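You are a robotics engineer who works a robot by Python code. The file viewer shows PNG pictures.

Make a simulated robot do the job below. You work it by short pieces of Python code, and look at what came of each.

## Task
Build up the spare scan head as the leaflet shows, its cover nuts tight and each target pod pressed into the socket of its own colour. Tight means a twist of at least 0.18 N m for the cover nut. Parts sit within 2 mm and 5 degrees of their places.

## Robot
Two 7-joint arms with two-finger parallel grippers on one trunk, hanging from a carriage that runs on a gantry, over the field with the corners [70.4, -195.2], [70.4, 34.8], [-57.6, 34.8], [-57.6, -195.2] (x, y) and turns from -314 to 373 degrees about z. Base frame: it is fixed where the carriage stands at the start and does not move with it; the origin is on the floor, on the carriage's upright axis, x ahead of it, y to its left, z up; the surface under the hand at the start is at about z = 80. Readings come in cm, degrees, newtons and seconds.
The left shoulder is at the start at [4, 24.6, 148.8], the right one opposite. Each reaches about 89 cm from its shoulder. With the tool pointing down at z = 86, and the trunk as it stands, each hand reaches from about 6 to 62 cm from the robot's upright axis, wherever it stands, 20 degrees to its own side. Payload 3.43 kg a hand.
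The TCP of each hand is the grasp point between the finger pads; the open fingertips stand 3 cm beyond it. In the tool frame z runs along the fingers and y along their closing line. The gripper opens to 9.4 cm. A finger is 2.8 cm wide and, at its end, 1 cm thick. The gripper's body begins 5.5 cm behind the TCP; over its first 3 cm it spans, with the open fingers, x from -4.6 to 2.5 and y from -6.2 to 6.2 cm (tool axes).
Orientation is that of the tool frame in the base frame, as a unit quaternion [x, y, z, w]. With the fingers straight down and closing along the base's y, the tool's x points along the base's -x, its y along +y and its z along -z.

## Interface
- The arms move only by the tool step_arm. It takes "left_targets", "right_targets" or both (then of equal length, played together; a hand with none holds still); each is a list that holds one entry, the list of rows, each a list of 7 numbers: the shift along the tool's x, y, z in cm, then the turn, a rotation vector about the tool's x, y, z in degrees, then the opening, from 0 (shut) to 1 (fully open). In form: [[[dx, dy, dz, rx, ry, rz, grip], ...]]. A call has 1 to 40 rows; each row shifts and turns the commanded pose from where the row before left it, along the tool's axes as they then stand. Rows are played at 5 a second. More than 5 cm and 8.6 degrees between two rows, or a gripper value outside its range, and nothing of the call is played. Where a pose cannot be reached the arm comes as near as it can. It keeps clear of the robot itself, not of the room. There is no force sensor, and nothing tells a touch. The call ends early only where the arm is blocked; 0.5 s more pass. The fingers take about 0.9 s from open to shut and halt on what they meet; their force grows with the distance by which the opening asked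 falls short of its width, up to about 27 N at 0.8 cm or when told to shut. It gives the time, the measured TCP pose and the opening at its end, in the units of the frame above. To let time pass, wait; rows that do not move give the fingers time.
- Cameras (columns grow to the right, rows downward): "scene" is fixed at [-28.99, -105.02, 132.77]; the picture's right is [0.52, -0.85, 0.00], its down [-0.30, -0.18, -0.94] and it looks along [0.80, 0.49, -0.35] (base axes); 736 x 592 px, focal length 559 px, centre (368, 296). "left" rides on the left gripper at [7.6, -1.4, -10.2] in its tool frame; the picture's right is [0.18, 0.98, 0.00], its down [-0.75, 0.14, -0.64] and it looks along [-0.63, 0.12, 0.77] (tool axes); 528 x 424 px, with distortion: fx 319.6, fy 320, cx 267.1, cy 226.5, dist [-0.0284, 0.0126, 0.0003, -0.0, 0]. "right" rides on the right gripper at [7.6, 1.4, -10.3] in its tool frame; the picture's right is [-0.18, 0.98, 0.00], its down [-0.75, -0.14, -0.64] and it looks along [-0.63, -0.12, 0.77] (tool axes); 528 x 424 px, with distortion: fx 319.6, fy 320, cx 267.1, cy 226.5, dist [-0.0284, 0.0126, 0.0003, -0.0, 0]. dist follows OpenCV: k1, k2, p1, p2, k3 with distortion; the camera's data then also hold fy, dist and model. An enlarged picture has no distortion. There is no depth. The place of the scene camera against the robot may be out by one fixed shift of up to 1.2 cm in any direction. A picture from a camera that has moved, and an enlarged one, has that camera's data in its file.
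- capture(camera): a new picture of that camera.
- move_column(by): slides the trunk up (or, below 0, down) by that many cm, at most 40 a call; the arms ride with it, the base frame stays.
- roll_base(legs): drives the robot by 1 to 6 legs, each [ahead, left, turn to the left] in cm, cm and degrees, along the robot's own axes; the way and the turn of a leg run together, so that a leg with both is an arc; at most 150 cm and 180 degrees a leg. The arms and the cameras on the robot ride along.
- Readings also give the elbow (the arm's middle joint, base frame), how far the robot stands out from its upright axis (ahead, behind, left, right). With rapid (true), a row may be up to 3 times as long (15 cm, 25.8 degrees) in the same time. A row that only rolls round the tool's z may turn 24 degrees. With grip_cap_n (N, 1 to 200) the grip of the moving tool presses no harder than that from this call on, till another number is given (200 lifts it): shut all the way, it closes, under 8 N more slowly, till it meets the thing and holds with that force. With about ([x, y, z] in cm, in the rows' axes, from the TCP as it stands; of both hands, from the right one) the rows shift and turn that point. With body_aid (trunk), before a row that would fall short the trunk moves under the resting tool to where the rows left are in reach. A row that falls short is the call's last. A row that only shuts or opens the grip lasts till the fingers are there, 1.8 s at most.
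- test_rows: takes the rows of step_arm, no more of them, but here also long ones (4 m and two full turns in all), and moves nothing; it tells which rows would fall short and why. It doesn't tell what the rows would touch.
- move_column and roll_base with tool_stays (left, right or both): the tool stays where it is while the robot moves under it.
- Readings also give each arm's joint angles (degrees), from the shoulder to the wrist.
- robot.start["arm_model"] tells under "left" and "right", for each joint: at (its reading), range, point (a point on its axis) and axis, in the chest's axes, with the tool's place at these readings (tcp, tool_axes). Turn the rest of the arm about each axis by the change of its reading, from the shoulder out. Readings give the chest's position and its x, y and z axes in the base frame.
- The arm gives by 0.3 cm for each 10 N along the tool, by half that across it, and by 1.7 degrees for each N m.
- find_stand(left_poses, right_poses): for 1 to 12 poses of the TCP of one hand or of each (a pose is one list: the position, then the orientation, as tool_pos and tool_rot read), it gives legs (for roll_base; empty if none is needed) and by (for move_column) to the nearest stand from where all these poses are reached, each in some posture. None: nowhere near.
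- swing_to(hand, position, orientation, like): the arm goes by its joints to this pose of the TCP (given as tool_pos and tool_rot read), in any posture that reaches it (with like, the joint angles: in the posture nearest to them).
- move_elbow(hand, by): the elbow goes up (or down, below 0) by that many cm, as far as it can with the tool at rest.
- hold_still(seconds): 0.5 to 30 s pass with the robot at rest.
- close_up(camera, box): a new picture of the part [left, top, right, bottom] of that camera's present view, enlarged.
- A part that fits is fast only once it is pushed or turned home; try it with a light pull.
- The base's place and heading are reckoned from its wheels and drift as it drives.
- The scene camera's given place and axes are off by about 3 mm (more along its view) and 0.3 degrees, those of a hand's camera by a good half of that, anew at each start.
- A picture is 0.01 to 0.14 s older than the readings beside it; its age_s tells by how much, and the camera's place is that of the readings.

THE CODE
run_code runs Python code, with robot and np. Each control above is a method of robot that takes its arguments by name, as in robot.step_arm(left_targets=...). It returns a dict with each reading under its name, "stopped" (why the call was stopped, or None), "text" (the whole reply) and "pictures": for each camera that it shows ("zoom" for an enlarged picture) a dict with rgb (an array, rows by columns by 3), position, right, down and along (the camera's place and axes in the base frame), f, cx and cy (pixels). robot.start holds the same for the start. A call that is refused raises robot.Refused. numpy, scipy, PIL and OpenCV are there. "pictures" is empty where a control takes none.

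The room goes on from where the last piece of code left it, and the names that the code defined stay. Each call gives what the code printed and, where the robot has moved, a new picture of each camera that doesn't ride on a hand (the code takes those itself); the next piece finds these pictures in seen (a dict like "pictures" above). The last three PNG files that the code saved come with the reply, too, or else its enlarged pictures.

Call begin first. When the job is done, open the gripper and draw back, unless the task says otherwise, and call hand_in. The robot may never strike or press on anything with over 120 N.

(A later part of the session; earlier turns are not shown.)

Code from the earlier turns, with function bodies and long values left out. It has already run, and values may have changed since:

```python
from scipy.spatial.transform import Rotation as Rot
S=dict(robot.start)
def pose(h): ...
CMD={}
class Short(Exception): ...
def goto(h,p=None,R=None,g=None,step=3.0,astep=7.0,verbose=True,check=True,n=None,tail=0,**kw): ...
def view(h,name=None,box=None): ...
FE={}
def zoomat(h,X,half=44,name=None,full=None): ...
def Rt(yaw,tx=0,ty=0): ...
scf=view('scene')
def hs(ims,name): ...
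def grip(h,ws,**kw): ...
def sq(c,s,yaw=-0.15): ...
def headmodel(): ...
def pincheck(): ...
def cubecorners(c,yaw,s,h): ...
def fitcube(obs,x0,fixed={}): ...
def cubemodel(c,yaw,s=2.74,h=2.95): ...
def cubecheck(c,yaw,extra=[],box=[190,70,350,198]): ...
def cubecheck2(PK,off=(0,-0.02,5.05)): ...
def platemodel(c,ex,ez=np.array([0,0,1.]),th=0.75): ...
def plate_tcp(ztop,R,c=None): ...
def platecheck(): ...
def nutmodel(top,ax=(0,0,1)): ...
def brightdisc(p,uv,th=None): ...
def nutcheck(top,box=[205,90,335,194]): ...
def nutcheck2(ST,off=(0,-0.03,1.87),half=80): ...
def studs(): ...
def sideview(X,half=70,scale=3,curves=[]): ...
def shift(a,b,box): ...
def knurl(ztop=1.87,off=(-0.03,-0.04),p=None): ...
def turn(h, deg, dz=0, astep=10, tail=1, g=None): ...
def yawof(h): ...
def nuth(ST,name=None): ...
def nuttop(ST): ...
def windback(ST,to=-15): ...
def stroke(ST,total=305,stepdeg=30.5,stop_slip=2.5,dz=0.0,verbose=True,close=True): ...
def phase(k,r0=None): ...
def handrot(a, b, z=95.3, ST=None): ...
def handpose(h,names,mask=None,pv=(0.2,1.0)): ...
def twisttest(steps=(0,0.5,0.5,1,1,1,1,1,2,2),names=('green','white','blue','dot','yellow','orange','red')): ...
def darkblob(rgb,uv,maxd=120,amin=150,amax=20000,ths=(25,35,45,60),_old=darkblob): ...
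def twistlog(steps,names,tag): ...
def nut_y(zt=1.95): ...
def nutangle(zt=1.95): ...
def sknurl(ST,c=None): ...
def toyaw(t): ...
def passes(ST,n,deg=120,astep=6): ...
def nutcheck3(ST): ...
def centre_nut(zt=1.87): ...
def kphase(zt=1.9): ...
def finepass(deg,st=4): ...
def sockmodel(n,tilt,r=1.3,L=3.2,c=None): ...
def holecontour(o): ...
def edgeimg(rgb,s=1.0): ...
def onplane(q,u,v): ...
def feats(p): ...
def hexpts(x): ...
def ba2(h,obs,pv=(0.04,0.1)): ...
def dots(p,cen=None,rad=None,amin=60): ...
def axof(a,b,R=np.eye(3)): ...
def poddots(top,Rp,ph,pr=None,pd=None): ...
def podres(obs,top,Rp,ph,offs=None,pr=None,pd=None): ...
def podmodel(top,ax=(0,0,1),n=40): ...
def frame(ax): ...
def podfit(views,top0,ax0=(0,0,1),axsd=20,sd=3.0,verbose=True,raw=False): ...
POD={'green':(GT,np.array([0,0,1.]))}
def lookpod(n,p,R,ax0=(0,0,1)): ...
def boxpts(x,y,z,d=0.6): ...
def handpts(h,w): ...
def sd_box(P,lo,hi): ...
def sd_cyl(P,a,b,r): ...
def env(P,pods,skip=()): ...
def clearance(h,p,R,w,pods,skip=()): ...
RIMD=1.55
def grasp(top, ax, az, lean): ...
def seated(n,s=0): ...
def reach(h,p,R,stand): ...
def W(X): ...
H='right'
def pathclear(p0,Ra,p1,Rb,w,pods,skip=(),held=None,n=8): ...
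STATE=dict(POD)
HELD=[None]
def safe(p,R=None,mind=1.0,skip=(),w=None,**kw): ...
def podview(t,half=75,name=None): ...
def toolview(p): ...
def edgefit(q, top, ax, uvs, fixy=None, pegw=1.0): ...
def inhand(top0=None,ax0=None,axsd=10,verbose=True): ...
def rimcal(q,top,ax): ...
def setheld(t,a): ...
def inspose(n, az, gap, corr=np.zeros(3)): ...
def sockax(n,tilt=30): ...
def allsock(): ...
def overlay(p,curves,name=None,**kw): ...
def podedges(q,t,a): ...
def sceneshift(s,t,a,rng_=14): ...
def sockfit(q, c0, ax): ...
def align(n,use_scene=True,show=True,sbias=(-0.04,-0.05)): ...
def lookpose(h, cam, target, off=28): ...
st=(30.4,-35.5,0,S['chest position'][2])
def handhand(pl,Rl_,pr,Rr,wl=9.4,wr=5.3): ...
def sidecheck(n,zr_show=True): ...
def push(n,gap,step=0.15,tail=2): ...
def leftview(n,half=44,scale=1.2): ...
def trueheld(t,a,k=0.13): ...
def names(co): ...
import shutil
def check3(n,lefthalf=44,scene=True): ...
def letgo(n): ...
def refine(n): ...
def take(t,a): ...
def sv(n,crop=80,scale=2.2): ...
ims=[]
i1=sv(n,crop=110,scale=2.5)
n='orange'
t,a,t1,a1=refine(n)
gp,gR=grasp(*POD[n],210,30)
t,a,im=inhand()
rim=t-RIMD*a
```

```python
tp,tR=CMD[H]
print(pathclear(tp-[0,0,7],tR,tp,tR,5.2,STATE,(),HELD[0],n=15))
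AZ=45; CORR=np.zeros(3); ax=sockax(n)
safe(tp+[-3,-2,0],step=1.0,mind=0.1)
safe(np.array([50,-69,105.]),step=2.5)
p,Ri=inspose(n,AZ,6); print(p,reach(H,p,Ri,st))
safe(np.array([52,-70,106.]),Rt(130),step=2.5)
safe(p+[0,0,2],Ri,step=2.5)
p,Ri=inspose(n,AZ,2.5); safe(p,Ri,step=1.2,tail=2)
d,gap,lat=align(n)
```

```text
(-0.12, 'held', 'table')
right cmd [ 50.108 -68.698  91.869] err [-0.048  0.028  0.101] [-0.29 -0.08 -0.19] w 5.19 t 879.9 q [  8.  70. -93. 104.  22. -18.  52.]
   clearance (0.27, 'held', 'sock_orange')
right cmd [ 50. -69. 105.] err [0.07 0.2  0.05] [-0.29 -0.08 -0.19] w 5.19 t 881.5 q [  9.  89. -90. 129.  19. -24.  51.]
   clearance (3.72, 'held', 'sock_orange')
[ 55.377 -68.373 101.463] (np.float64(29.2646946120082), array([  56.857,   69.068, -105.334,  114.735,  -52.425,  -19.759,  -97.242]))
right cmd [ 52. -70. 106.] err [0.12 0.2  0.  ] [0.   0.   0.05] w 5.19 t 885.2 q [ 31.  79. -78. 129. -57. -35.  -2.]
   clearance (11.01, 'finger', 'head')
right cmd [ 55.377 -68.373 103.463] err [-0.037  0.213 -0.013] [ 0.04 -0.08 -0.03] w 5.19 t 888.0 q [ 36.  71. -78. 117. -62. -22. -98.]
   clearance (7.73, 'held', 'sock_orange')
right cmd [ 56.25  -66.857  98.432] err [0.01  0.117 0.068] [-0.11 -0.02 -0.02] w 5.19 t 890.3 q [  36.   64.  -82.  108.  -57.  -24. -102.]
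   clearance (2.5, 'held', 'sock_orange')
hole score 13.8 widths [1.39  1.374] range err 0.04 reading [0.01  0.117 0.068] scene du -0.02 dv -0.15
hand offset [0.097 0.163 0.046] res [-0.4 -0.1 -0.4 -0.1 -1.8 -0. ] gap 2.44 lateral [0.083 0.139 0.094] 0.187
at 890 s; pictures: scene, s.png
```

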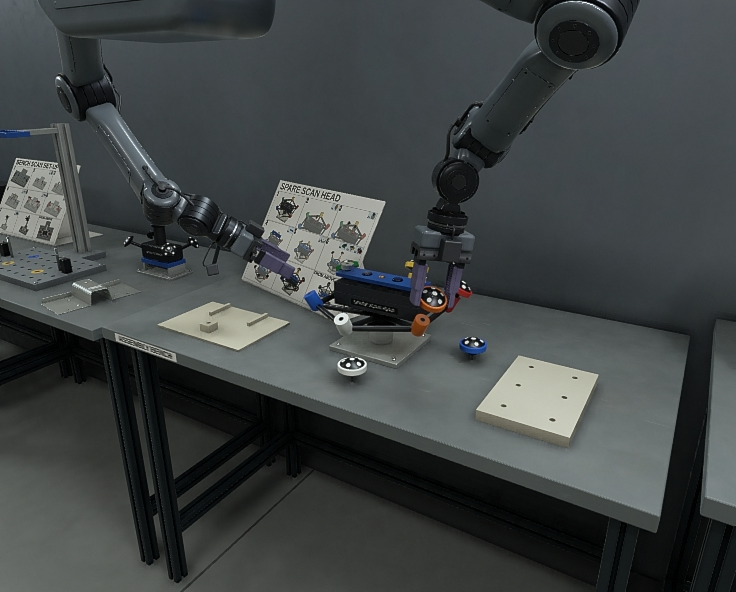

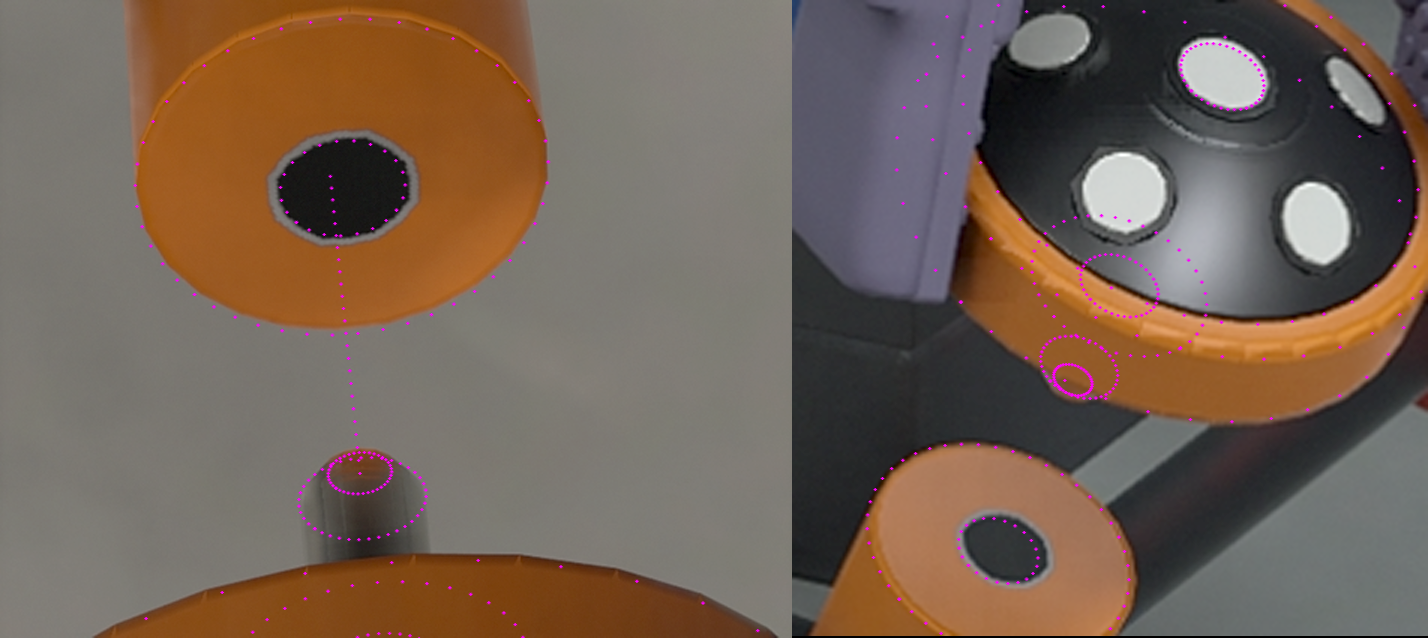

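```python
CORR=-d
goto(H,inspose(n,AZ,0.7,CORR)[0],step=0.5,tail=2)
d2,gap,lat=align(n)
shutil.copy('s.png','s1.png'); rel=check3(n,lefthalf=0,scene=False); print(d2+CORR)
```

```text
right cmd [ 56.603 -66.241  96.827] err [0.077 0.051 0.033] [-0.11 -0.02 -0.02] w 5.19 t 891.6 q [  35.   62.  -82.  105.  -56.  -25. -103.]
hole score 10.4 widths [1.381 1.375] range err 0.08 reading [0.077 0.051 0.033] scene du 0.02 dv -0.18
hand offset [0.116 0.128 0.064] res [-0.4 -0.1 -0.3 -0.4 -1.8  0.1] gap 0.73 lateral [ 0.026 -0.024 -0.005] 0.036
right cam: gap 0.71 lateral [ 0.01  -0.027 -0.01 ] widths [1.39  1.386] score 9.9
[ 0.019 -0.036  0.018]
at 892 s; pictures: scene, s1.png, s.png
```

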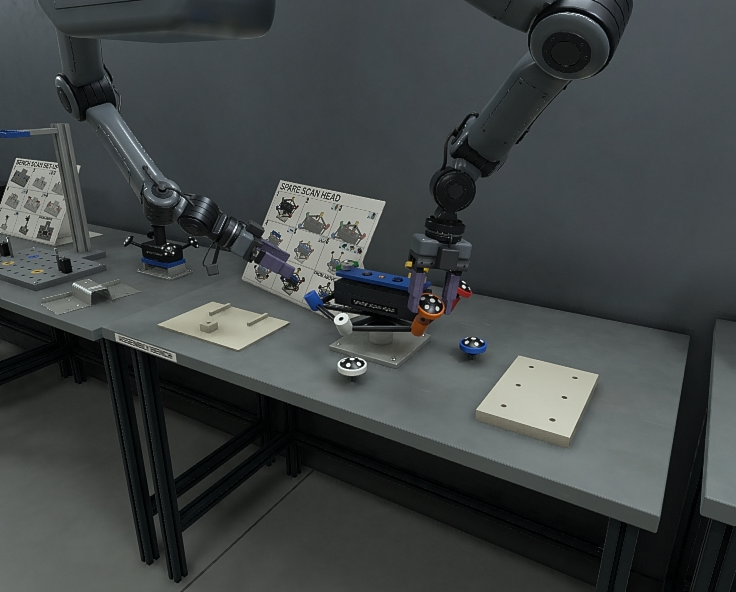

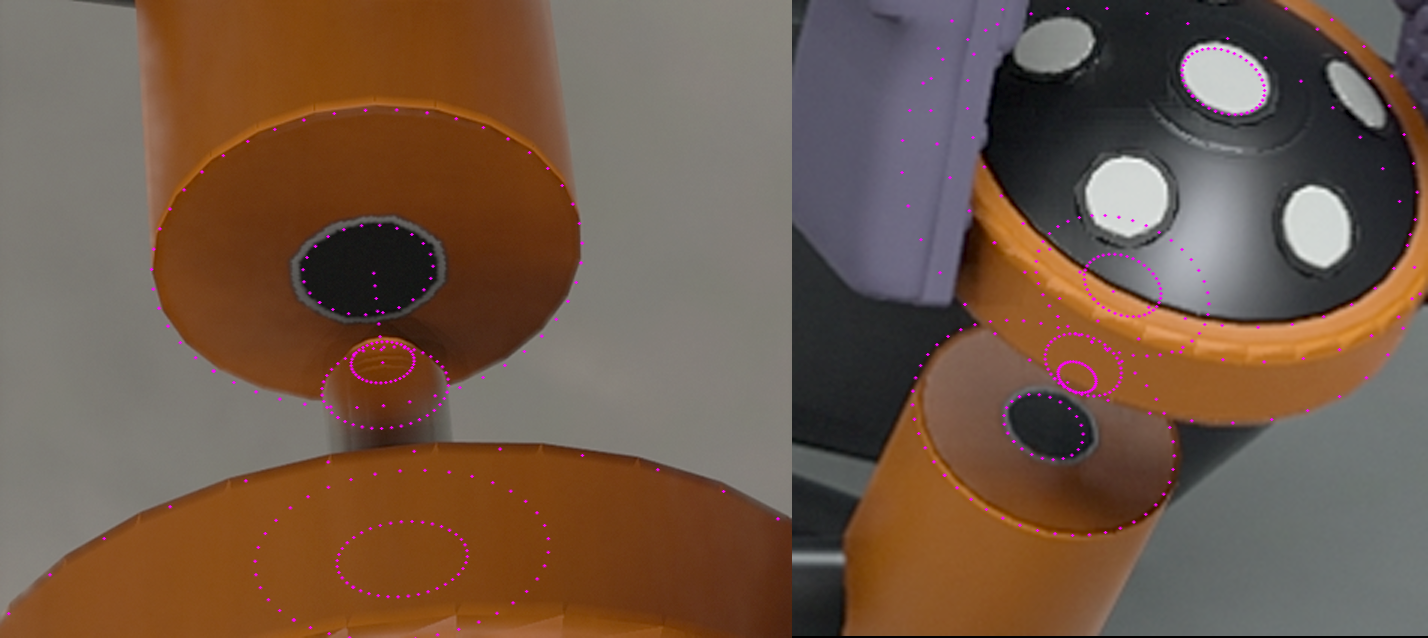

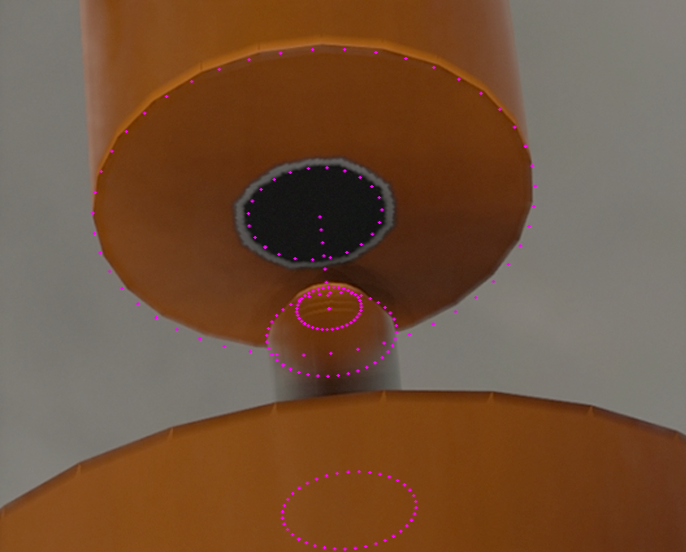

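```python
CORR=-d2
def hv(): return overlay(view(H,None,[185,75,345,203]),[],None,scale=0.9,gain=1.6)
ims=[]
for g_ in(0.1,-0.6,-1.1):
    push(n,g_); ims.append(hv())
hs(ims,'s.png')
t,a,im=inhand()
```

```text
gap cmd 0.1 lag by reading -0.08 side [0.03 0.02 0.02] w 5.19
gap cmd -0.6 lag by reading 0.05 side [-0.07 -0.02 -0.03] w 5.19
gap cmd -1.1 lag by reading 0.14 side [-0.04  0.03  0.  ] w 5.19
dots [4] cost 14.2 rim [-0.167 -0.002  2.291] tip [ 1.313 -0.01   5.049] lean 28.22 side 0.15
edges 0.006 -0.007 0.024 rim [0.121 0.031 1.955] tip [1.69  0.05  4.663] lean 30.09 side -0.35
at 896 s; pictures: scene, s.png
```

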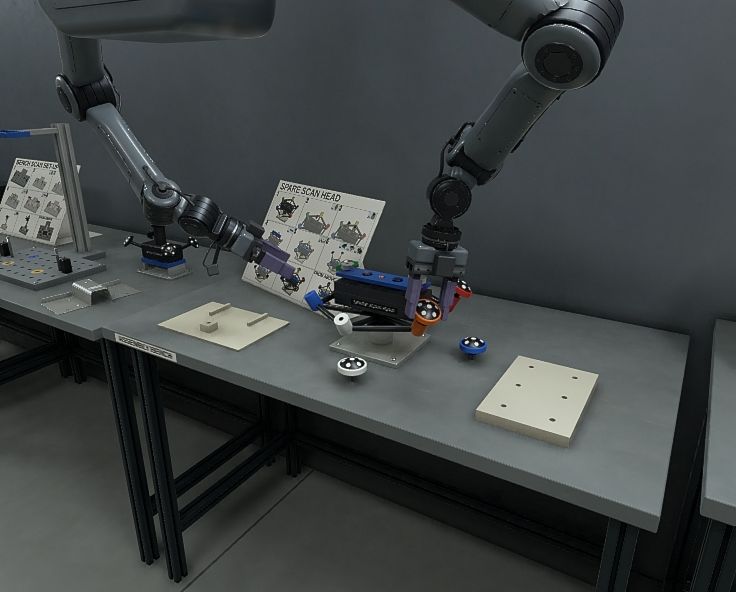

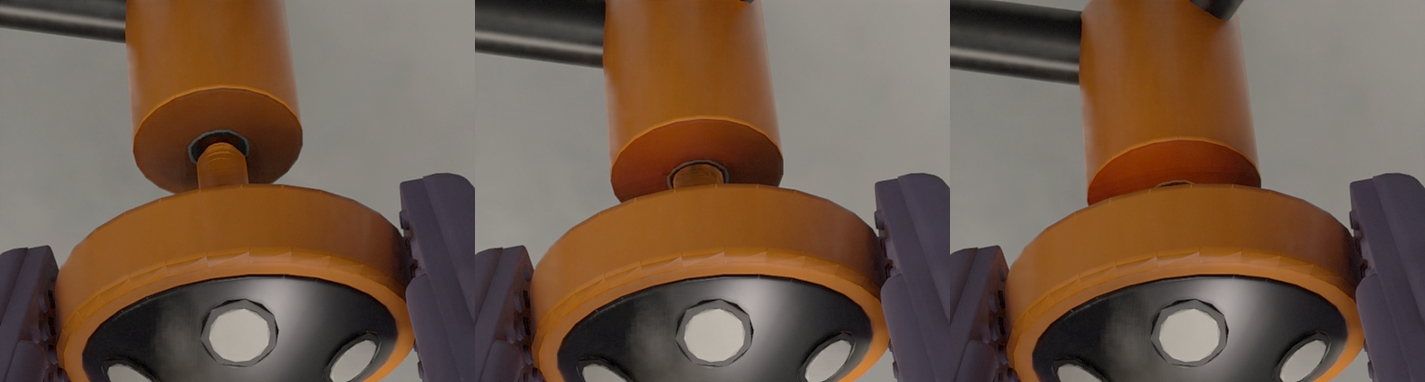

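```python
ims=[]
for g_ in(-1.5,-1.8,-2.05,-2.3):
    push(n,g_); ims.append(hv()[:,60:420])
hs(ims,'s.png')
t,a,im=inhand()
```

```text
right cmd [ 57.133 -65.252  94.904] err [-0.083 -0.108  0.336] [-0.05  0.13 -0.12] w 5.19 t 897.0 q [  34.   58.  -83.  101.  -55.  -25. -104.]
gap cmd -1.5 lag by reading 0.39 side [-0.1  -0.07 -0.06] w 5.19
right cmd [ 57.208 -65.122  94.644] err [-0.088 -0.158  0.446] [-0.05  0.13 -0.02] w 5.19 t 898.1 q [  34.   58.  -83.  101.  -55.  -25. -104.]
gap cmd -1.8 lag by reading 0.51 side [-0.08 -0.07 -0.06] w 5.19
right cmd [ 57.27  -65.014  94.427] err [-0.15  -0.266  0.663] [-0.04  0.12  0.13] w 5.19 t 899.0 q [  34.   58.  -83.  101.  -55.  -25. -104.]
gap cmd -2.05 lag by reading 0.76 side [-0.08 -0.07 -0.06] w 5.19
right cmd [ 57.333 -64.905  94.211] err [-0.203 -0.375  0.869] [-0.09  0.22  0.1 ] w 5.19 t 899.9 q [  34.   58.  -83.  101.  -55.  -25. -104.]
gap cmd -2.3 lag by reading 0.99 side [-0.07 -0.07 -0.06] w 5.19
dots [4] cost 1.8 rim [-0.017 -0.019  2.121] tip [ 1.538 -0.021  4.837] lean 29.8 side 0.04
edges 0.003 -0.004 0.038 rim [0.11  0.018 1.97 ] tip [1.705 0.034 4.663] lean 30.66 side -0.3
at 900 s; pictures: scene, s.png
```

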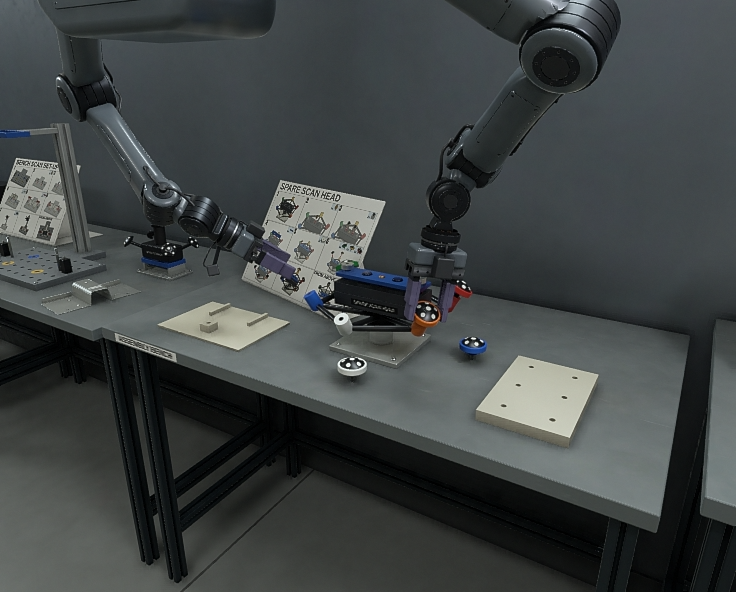

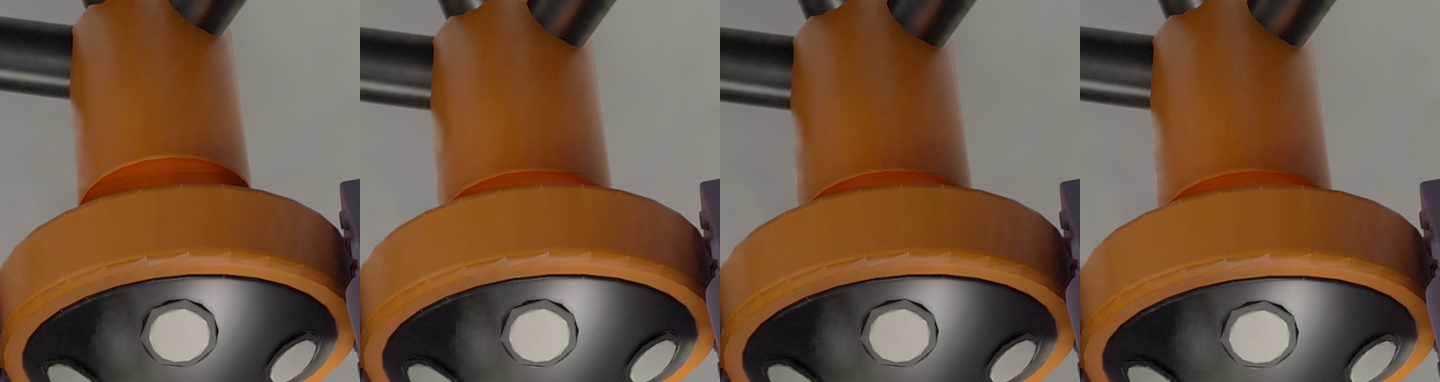

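```python
letgo(n)
n='white'
gp,gR=grasp(*POD[n],225,30); print(gp,reach(H,gp,gR,st))
for off in([0,0,5],[-1,-1,5],[-2,-2,5],[-3,-3,12]):
    print(off,pathclear(gp+off,gR,gp,gR,7.4,{k:v for k,v in STATE.items() if k!=n}),clearance(H,gp+off,gR,7.4,STATE))
safe(np.array([52,-66,106.]),Rt(150),step=2.5,g=7.4/9.4)
safe(gp+[-3,-3,15],gR,step=3)
safe(gp+[-1.5,-1.5,5],gR,step=2,tail=2)
t,a,t1,a1=refine(n)
```

```text
right cmd [ 57.183 -65.165  94.731] err [-0.073 -0.115  0.349] [-0.15  0.07  0.09] w 5.19 t 901.4 q [  34.   58.  -83.  101.  -55.  -25. -104.]
gap cmd -1.7 lag by reading 0.4 side [-0.09 -0.07 -0.06] w 5.19
width 6.91 t 903.0
right cmd [ 58.047 -65.834 101.645] err [ 0.163  0.184 -0.135] [-0.04  0.12  0.13] w 6.91 t 905.3 q [ 39.  63. -79. 111. -64. -23. -97.]
[ 47.926 -55.319  84.869] (np.float64(51.20872054618599), array([  4.428,  50.017, -89.25 ,  92.791,  16.863, -20.076,  36.492]))
[0, 0, 5] (1.08, 'finger', 'rod_white') (1.08, 'finger', 'rod_white')
[-1, -1, 5] (1.46, 'finger', 'table') (2.27, 'finger', 'rod_white')
[-2, -2, 5] (1.46, 'finger', 'table') (3.54, 'finger', 'rod_white')
[-3, -3, 12] (1.46, 'finger', 'table') (6.13, 'finger', 'pod_orange')
right cmd [ 52. -66. 106.] err [0.   0.02 0.  ] [-0.42 -0.24  0.09] w 7.37 t 907.8 q [ 30.  72. -75. 130. -64. -40. -14.]
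   clearance (4.59, 'finger', 'pod_orange')
right cmd [ 44.926 -58.319  99.869] err [ 0.014  0.079 -0.069] [ 0.06 -0.1   0.1 ] w 7.37 t 911.0 q [ -2.  72. -86. 124.  21. -28.  30.]
   clearance (6.03, 'finger', 'pod_orange')
right cmd [ 46.426 -56.819  89.869] err [-0.006  0.079 -0.099] [-0.09 -0.19  0.32] w 7.37 t 912.6 q [ -1.  58. -84. 104.  17. -22.  32.]
   clearance (2.9, 'finger', 'rod_white')
top [ 48.515 -54.518  84.756] axis [ 0.    -0.006  1.   ] tilt 0.4 dots [5, 4] cost 6.6
top [ 48.477 -54.467  84.696] axis [-0.    -0.005  1.   ] tilt 0.3 dots [5] cost 0.1
at 913 s; pictures: scene, s.png
```

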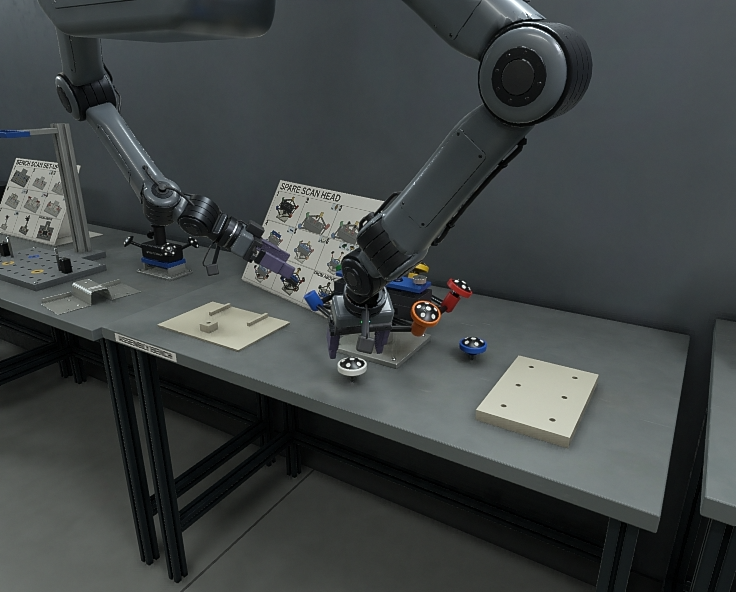

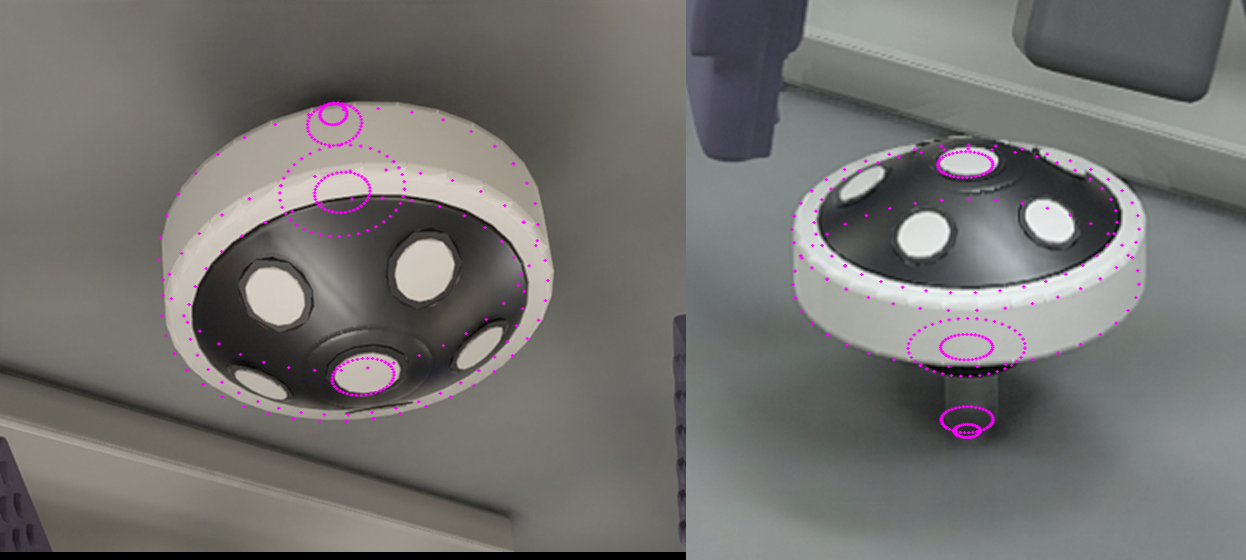

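```python
POD[n]=((t1+t)/2+[0,0,0.03],np.array([0,0,1.])); STATE.pop(n)
gp,gR=grasp(*POD[n],225,30); print(gp)
safe(gp,gR,step=0.7,tail=2,mind=0.8)
t,a,im=inhand(); hs([im],'s.png')
```

```text
[ 47.825 -55.164  84.852]
right cmd [ 47.825 -55.164  84.852] err [-0.045 -0.046  0.148] [ 0.09 -0.11  0.32] w 7.37 t 914.7 q [  1.  49. -84.  92.  15. -19.  34.]
   clearance (1.45, 'finger', 'table')
dots [3] cost 0.2 rim [-0.001  0.068  2.077] tip [1.562 0.07  4.789] lean 29.95 side -0.03
edges 0.009 -0.007 0.004 rim [0.087 0.082 1.975] tip [1.681 0.083 4.669] lean 30.62 side -0.02
at 915 s; pictures: scene, s.png
```

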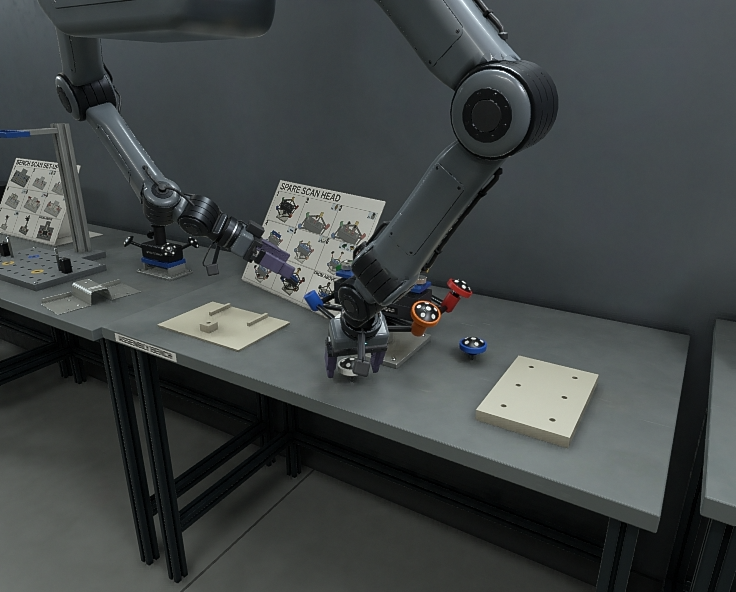

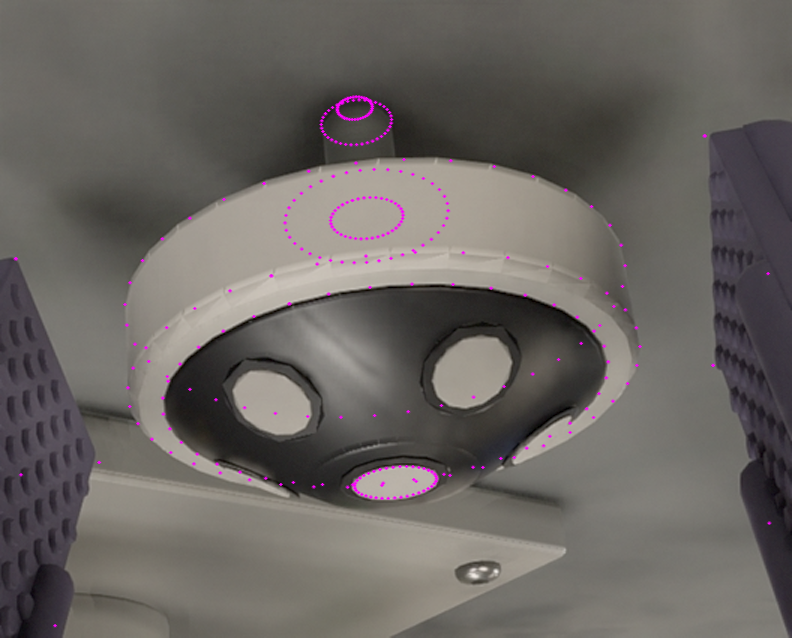

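```python
def take(t,a,out):
    p_,R_=CMD[H]; rim=t-RIMD*a
    goto(H,p_+R_@np.array([0,rim[1]-0.025,0]),tail=1,verbose=False)
    grip(H,[6.4,5.9,5.55,5.2,4.7,4.0,2.0,0,0]); trueheld(t,a)
    p_,R_=CMD[H]
    goto(H,p_+[0,0,1.2],step=0.4,verbose=False); safe(p_+out,step=1.0,tail=2,mind=0.7)
    t,a,im=inhand(); s=zoomat('scene',CMD[H][0]-[0,0,1.5],half=61,full=scf); tp,tR=CMD[H]
    trueheld(t,a); t,a=HELD[0]
    hs([im,overlay(s,podmodel(pose(H)[0]+tR@t,tR@a),None,scale=1.1,gain=1.4)],'s.png')
take(t,a,[-3.5,-3.5,5])
```

```text
width 5.21 t 918.0
held rim [0.02  0.069 2.086]
right cmd [ 44.285 -58.624  89.852] err [-0.065  0.134  0.058] [ 0.09 -0.11  0.32] w 5.21 t 920.9 q [ -3.  60. -85. 104.  20. -20.  31.]
   clearance (1.06, 'held', 'table')
dots [3] cost 2.0 rim [-0.355 -0.092  2.429] tip [ 1.14  -0.194  5.176] lean 28.55 side 1.88
edges -0.002 -0.003 0.021 rim [-0.033  0.011  2.041] tip [1.534 0.006 4.75 ] lean 30.06 side 0.08
held rim [-0.101 -0.003  2.151]
at 921 s; pictures: scene, s.png
```

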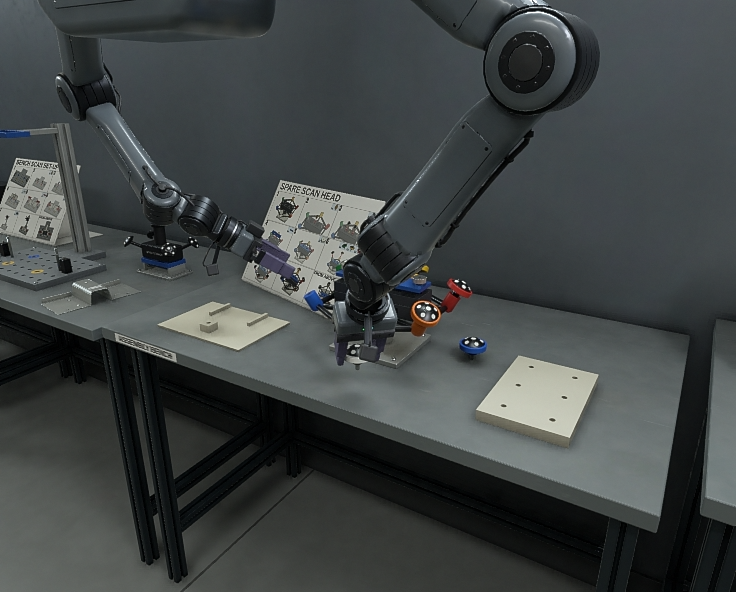

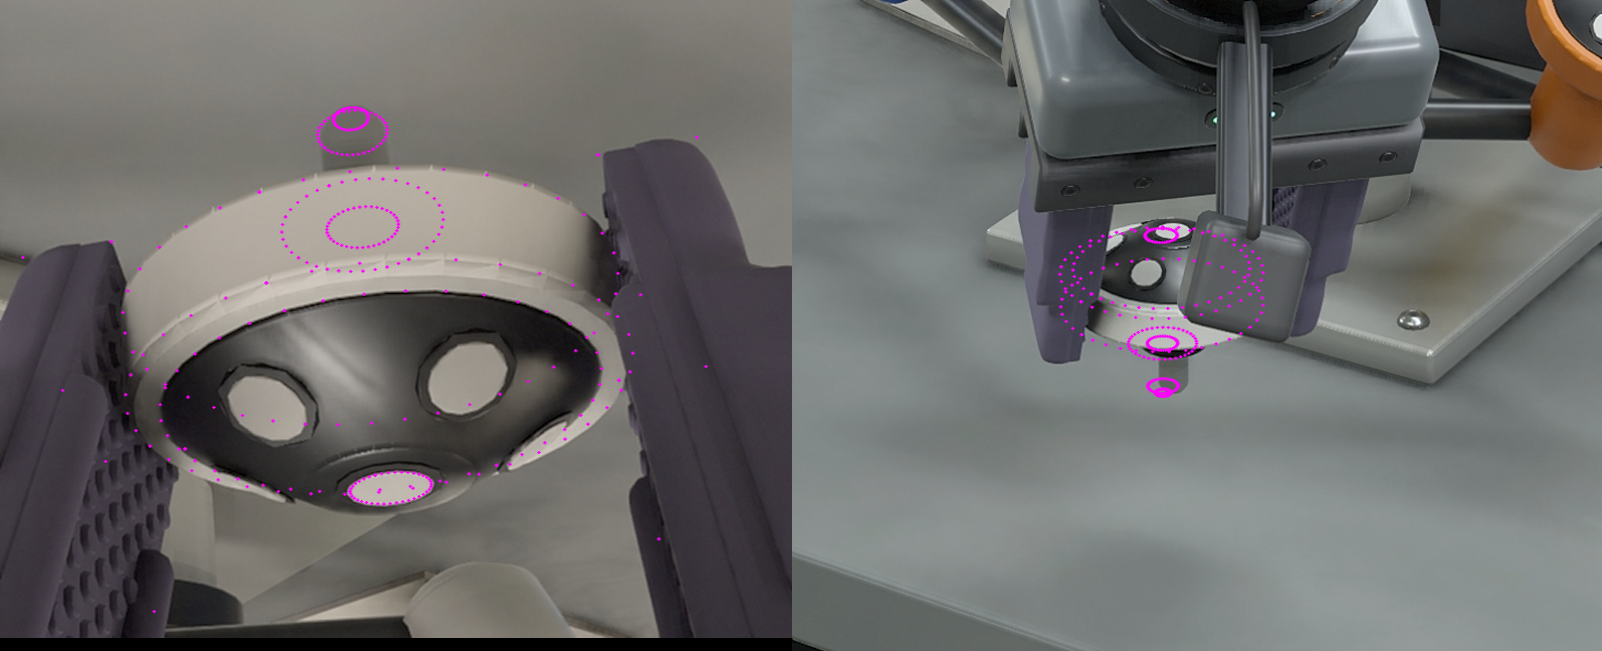

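```python
AZ=330; CORR=np.zeros(3); ax=sockax(n)
safe(np.array([44,-59,105.]),step=2.5)
p,Ri=inspose(n,AZ,0); print(p,reach(H,p,Ri,st))
for cam in([46,-20,94],[48,-20,94],[50,-22,93],[50,-18,93],[52,-20,93]):
    pl_,Rl_=lookpose('left',cam,FE[n]+0.5*ax,28)
    print(cam,pl_,reach('left',pl_,Rl_,st),handhand(pl_,Rl_,p,Ri),clearance('left',pl_,Rl_,9.4,STATE))
print(S['left_joint angles'])
```

```text
right cmd [ 44. -59. 105.] err [-0.08  0.15 -0.06] [ 0.09 -0.11  0.32] w 5.21 t 922.8 q [ -6.  79. -84. 134.  24. -30.  27.]
   clearance (4.23, 'held', 'sock_white')
[ 48.359 -51.965  96.278] (np.float64(25.865742109355864), array([ 10.575,  56.51 , -75.897, 118.134, -27.238, -43.082, -43.32 ]))
[46, -20, 94] [ 48.847 -32.706  95.089] (np.float64(45.6479638775579), array([ -1.5  ,  42.146, -65.896,  98.352, -17.169,   2.429,   5.967])) 11.8 (4.27, 'finger', 'sock_blue')
[48, -20, 94] [ 50.037 -32.861  95.085] (np.float64(47.469949311292325), array([  0.55 ,  40.791, -63.813,  96.53 , -23.5  ,   3.09 ,   5.111])) 11.6 (3.42, 'finger', 'sock_blue')
[50, -22, 93] [ 51.205 -34.928  94.467] (np.float64(52.7568763442936), array([  3.461,  36.179, -63.102,  91.243, -29.061,   5.202,   3.07 ])) 9.6 (0.95, 'finger', 'sock_blue')
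[50, -18, 93] [ 51.22  -30.921  94.52 ] (np.float64(51.92729276968791), array([  1.308,  40.352, -59.589,  92.073, -31.319,   8.874,   1.771])) 13.5 (4.17, 'finger', 'sock_blue')
[52, -20, 93] [ 52.387 -32.975  94.497] (np.float64(53.42212592203025), array([ 17.854,  40.499, -81.255,  90.578, -21.278,  11.974,  11.139])) 11.6 (1.99, 'finger', 'sock_blue')
[30.2, 43.3, -111.6, 96.4, 35.6, -14.9, 45.2]
at 923 s; pictures: scene
```

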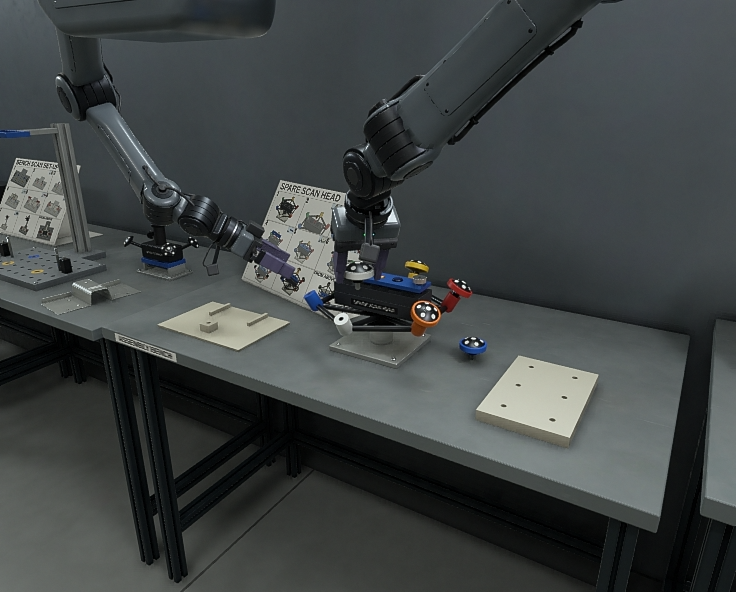

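```python
def lsafe(p,R=None,mind=2.0,**kw):
    p_,Ra=CMD['left']; R=Ra if R is None else R; rv=Rot.from_matrix(Ra.T@R).as_rotvec(); best=(99,); hh=99
    for s_ in np.linspace(0,1,8):
        pp=p_+(np.array(p)-p_)*s_; RR=Ra@Rot.from_rotvec(rv*s_).as_matrix(); c=clearance('left',pp,RR,9.4,STATE)
        if c[0]<best[0]: best=c
        hh=min(hh,handhand(pp,RR,*CMD['right'],wr=9.4))
    print('left clearance',best,hh)
    if best[0]<mind or hh<5: raise Short('left')
    return goto('left',p,R,**kw)
pl_,Rl_=lookpose('left',[47,-17,94],FE[n]+0.5*ax,28)
lsafe([56,-21,99.]); lsafe(pl_,Rl_,tail=1)
p,Ri=inspose(n,AZ,7); safe(p+[0,-2,2],Ri,step=2.5)
p,Ri=inspose(n,AZ,2.5); safe(p,Ri,step=1.2,tail=2)
d,gap,lat=align(n); shutil.copy('s.png','s1.png')
hs([overlay(zoomat('left',FE[n]+1.5*ax,half=44),[],None,scale=1.3,gain=1.5)],'s.png')
```

```text
left clearance (6.06, 'finger', 'sock_blue') 27.9
left cmd [ 56. -21.  99.] err [-0.08 -0.06 -0.03] [-0.02  0.11  0.  ] w 9.39 t 923.8 q [  27.   55. -115.  108.   42.  -11.   38.]
left clearance (6.23, 'finger', 'sock_blue') 21.3
left cmd [ 49.348 -29.802  95.158] err [-0.088 -0.048 -0.068] [ 0.22 -0.17  0.14] w 9.39 t 925.7 q [  39.   43. -124.   98.   18.    7.   30.]
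right cmd [ 44.859 -53.968 104.34 ] err [ 0.051 -0.072 -0.05 ] [-0.41 -0.01  0.21] w 5.21 t 928.9 q [ 16.  68. -83. 135. -29. -47. -36.]
   clearance (8.76, 'held', 'sock_white')
right cmd [ 47.109 -51.966  98.443] err [ 0.061  0.156 -0.043] [-0.28  0.08  0.12] w 5.21 t 930.6 q [ 16.  59. -83. 123. -26. -45. -40.]
   clearance (2.5, 'held', 'sock_white')
hole score 14.3 widths [1.406 1.398] range err -0.21 reading [ 0.061  0.156 -0.043] scene du 0.10 dv -0.11
hand offset [ 0.17   0.013 -0.047] res [ 0.   0.2 -1.6 -0.6 -1.1  0.8] gap 2.37 lateral [0.107 0.013 0.062] 0.124
at 931 s; pictures: scene, s1.png, s.png
```

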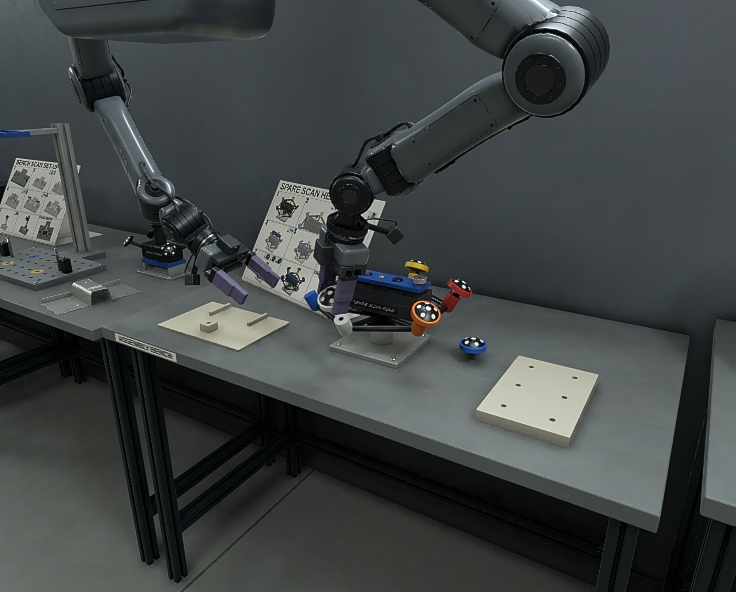

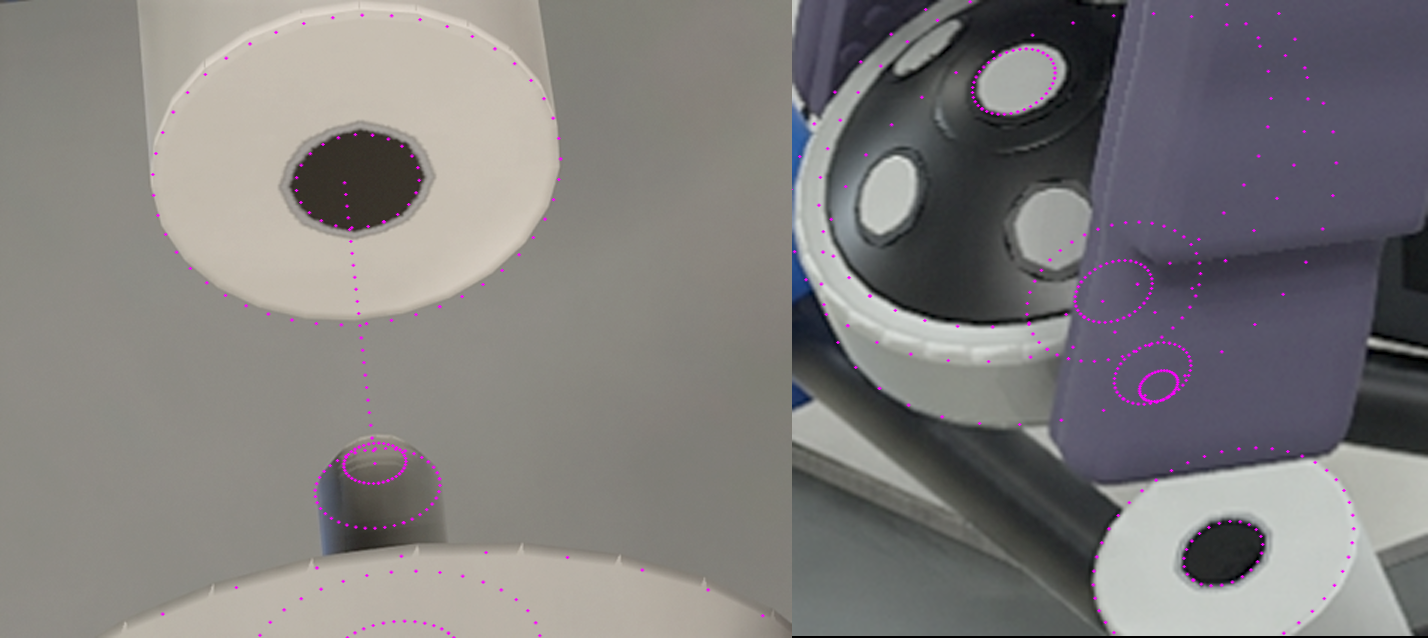

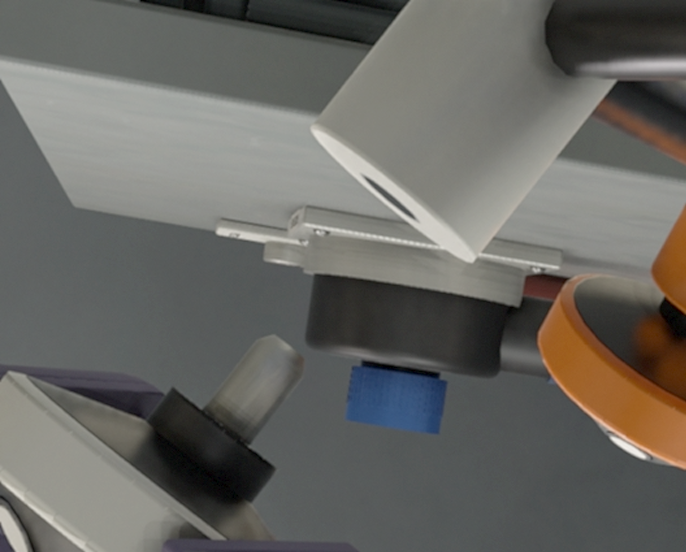

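```python
CORR=-d
goto(H,inspose(n,AZ,0.7,CORR)[0],step=0.5,tail=2)
rel=check3(n,scene=False)
```

```text
right cmd [ 47.839 -51.978  96.931] err [0.091 0.248 0.089] [-0.28  0.08  0.12] w 5.21 t 931.8 q [ 17.  57. -84. 119. -25. -43. -41.]
right cam: gap 0.7 lateral [0.006 0.013 0.004] widths [1.405 1.384] score 11.2
at 932 s; pictures: scene, s.png
```

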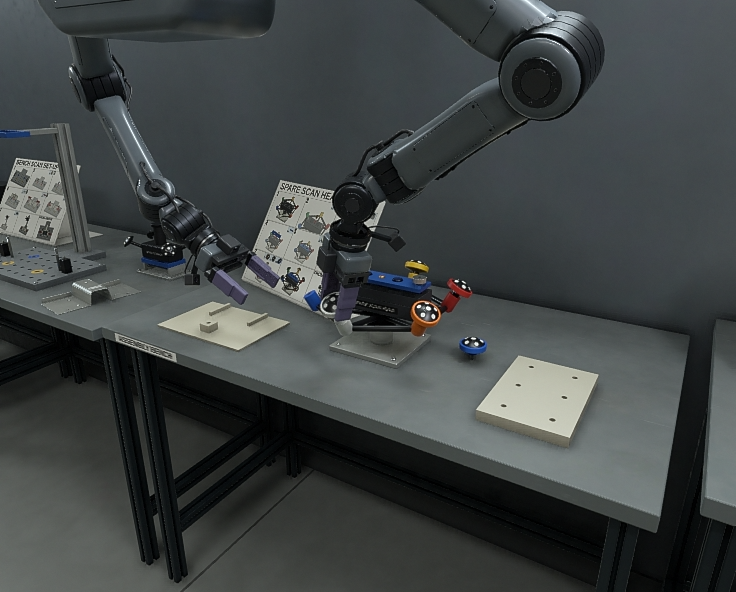

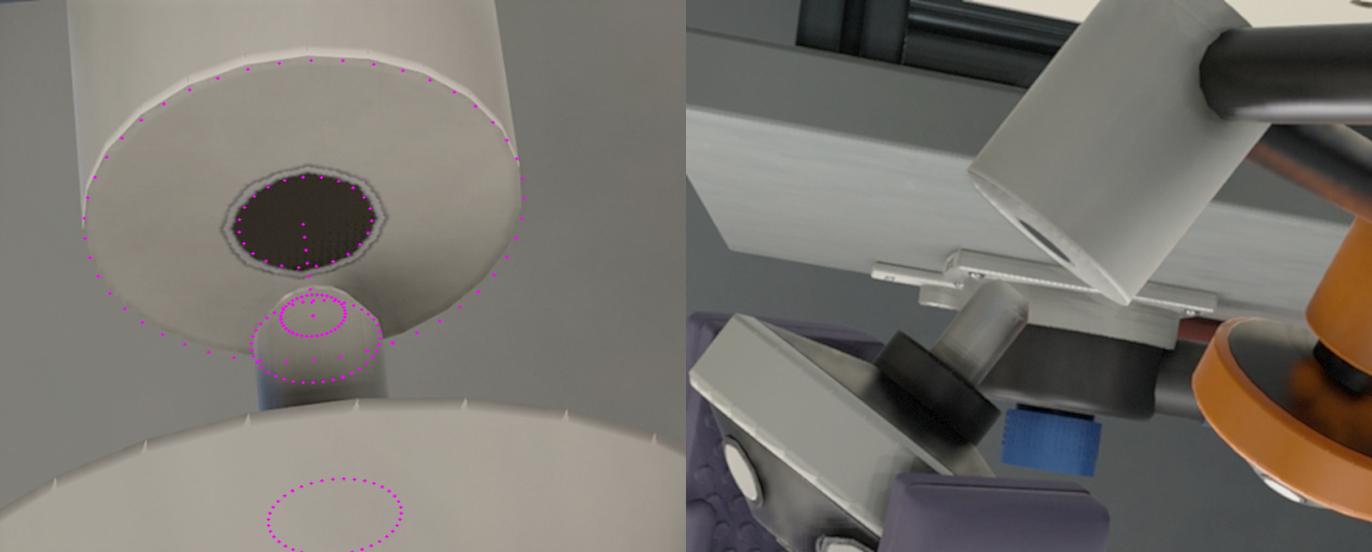

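```python
def lv(n): return overlay(zoomat('left',FE[n]+0.8*sockax(n),half=44),[],None,scale=1.0,gain=1.6)[40:360,90:430]
ims=[]
for g_ in(0.1,-0.6,-1.1):
    push(n,g_); ims.append(lv(n))
hs(ims,'s.png')
t,a,im=inhand()
```

```text
gap cmd 0.1 lag by reading 0.2 side [-0.04  0.06 -0.02] w 5.21
gap cmd -0.6 lag by reading 0.05 side [-0.26 -0.02 -0.15] w 5.21
gap cmd -1.1 lag by reading 0.39 side [-0.16  0.04 -0.09] w 5.21
dots [3] cost 0.1 rim [-0.057  0.012  2.057] tip [1.453 0.018 4.798] lean 28.85 side -0.11
edges 0.004 -0.005 0.039 rim [-0.029  0.018  2.047] tip [1.519 0.027 4.768] lean 29.65 side -0.16
at 936 s; pictures: scene, s.png
```

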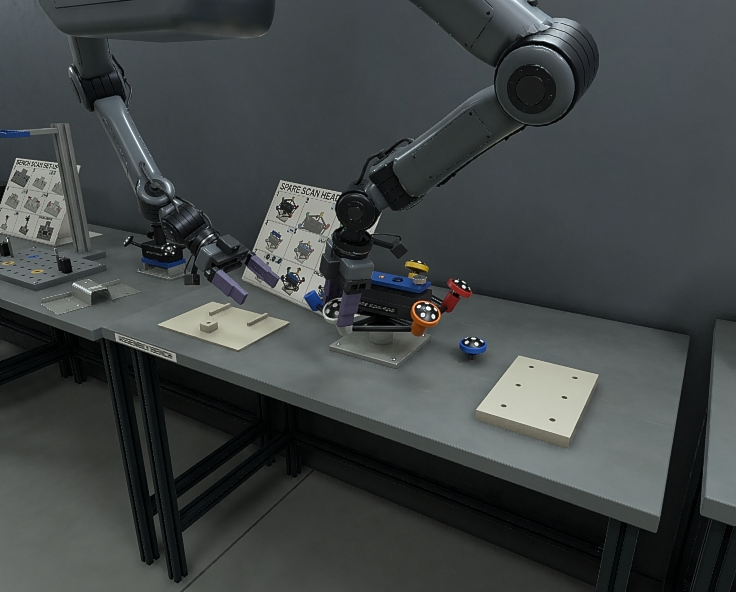

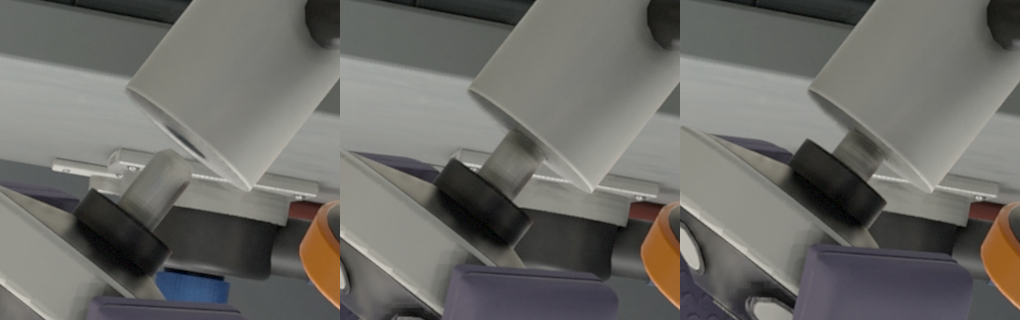

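```python
ims=[]
for g_ in(-1.5,-1.8,-2.05,-2.3):
    push(n,g_); ims.append(lv(n))
hs(ims,'s.png')
t,a,im=inhand()
```

```text
gap cmd -1.5 lag by reading 0.45 side [-0.05  0.09 -0.03] w 5.21
right cmd [ 49.089 -51.977  94.766] err [-0.219  0.177  0.234] [-0.08  0.35  0.39] w 5.21 t 938.3 q [ 18.  55. -84. 115. -25. -41. -42.]
gap cmd -1.8 lag by reading 0.44 side [-0.17  0.16 -0.1 ] w 5.21
right cmd [ 49.214 -51.977  94.55 ] err [-0.334  0.147  0.44 ] [0.03 0.32 0.39] w 5.21 t 939.2 q [ 17.  55. -84. 114. -25. -41. -42.]
gap cmd -2.05 lag by reading 0.67 side [-0.17  0.13 -0.1 ] w 5.21
right cmd [ 49.339 -51.977  94.333] err [-0.459  0.147  0.647] [0.03 0.3  0.5 ] w 5.21 t 940.1 q [ 18.  55. -84. 114. -25. -40. -42.]
gap cmd -2.3 lag by reading 0.92 side [-0.17  0.13 -0.1 ] w 5.21
dots [3] cost 0.1 rim [-0.056  0.014  2.051] tip [1.466 0.024 4.786] lean 29.1 side -0.19
edges 0.002 -0.001 0.033 rim [-0.03   0.028  2.047] tip [1.537 0.054 4.757] lean 30.03 side -0.47
at 940 s; pictures: scene, s.png
```

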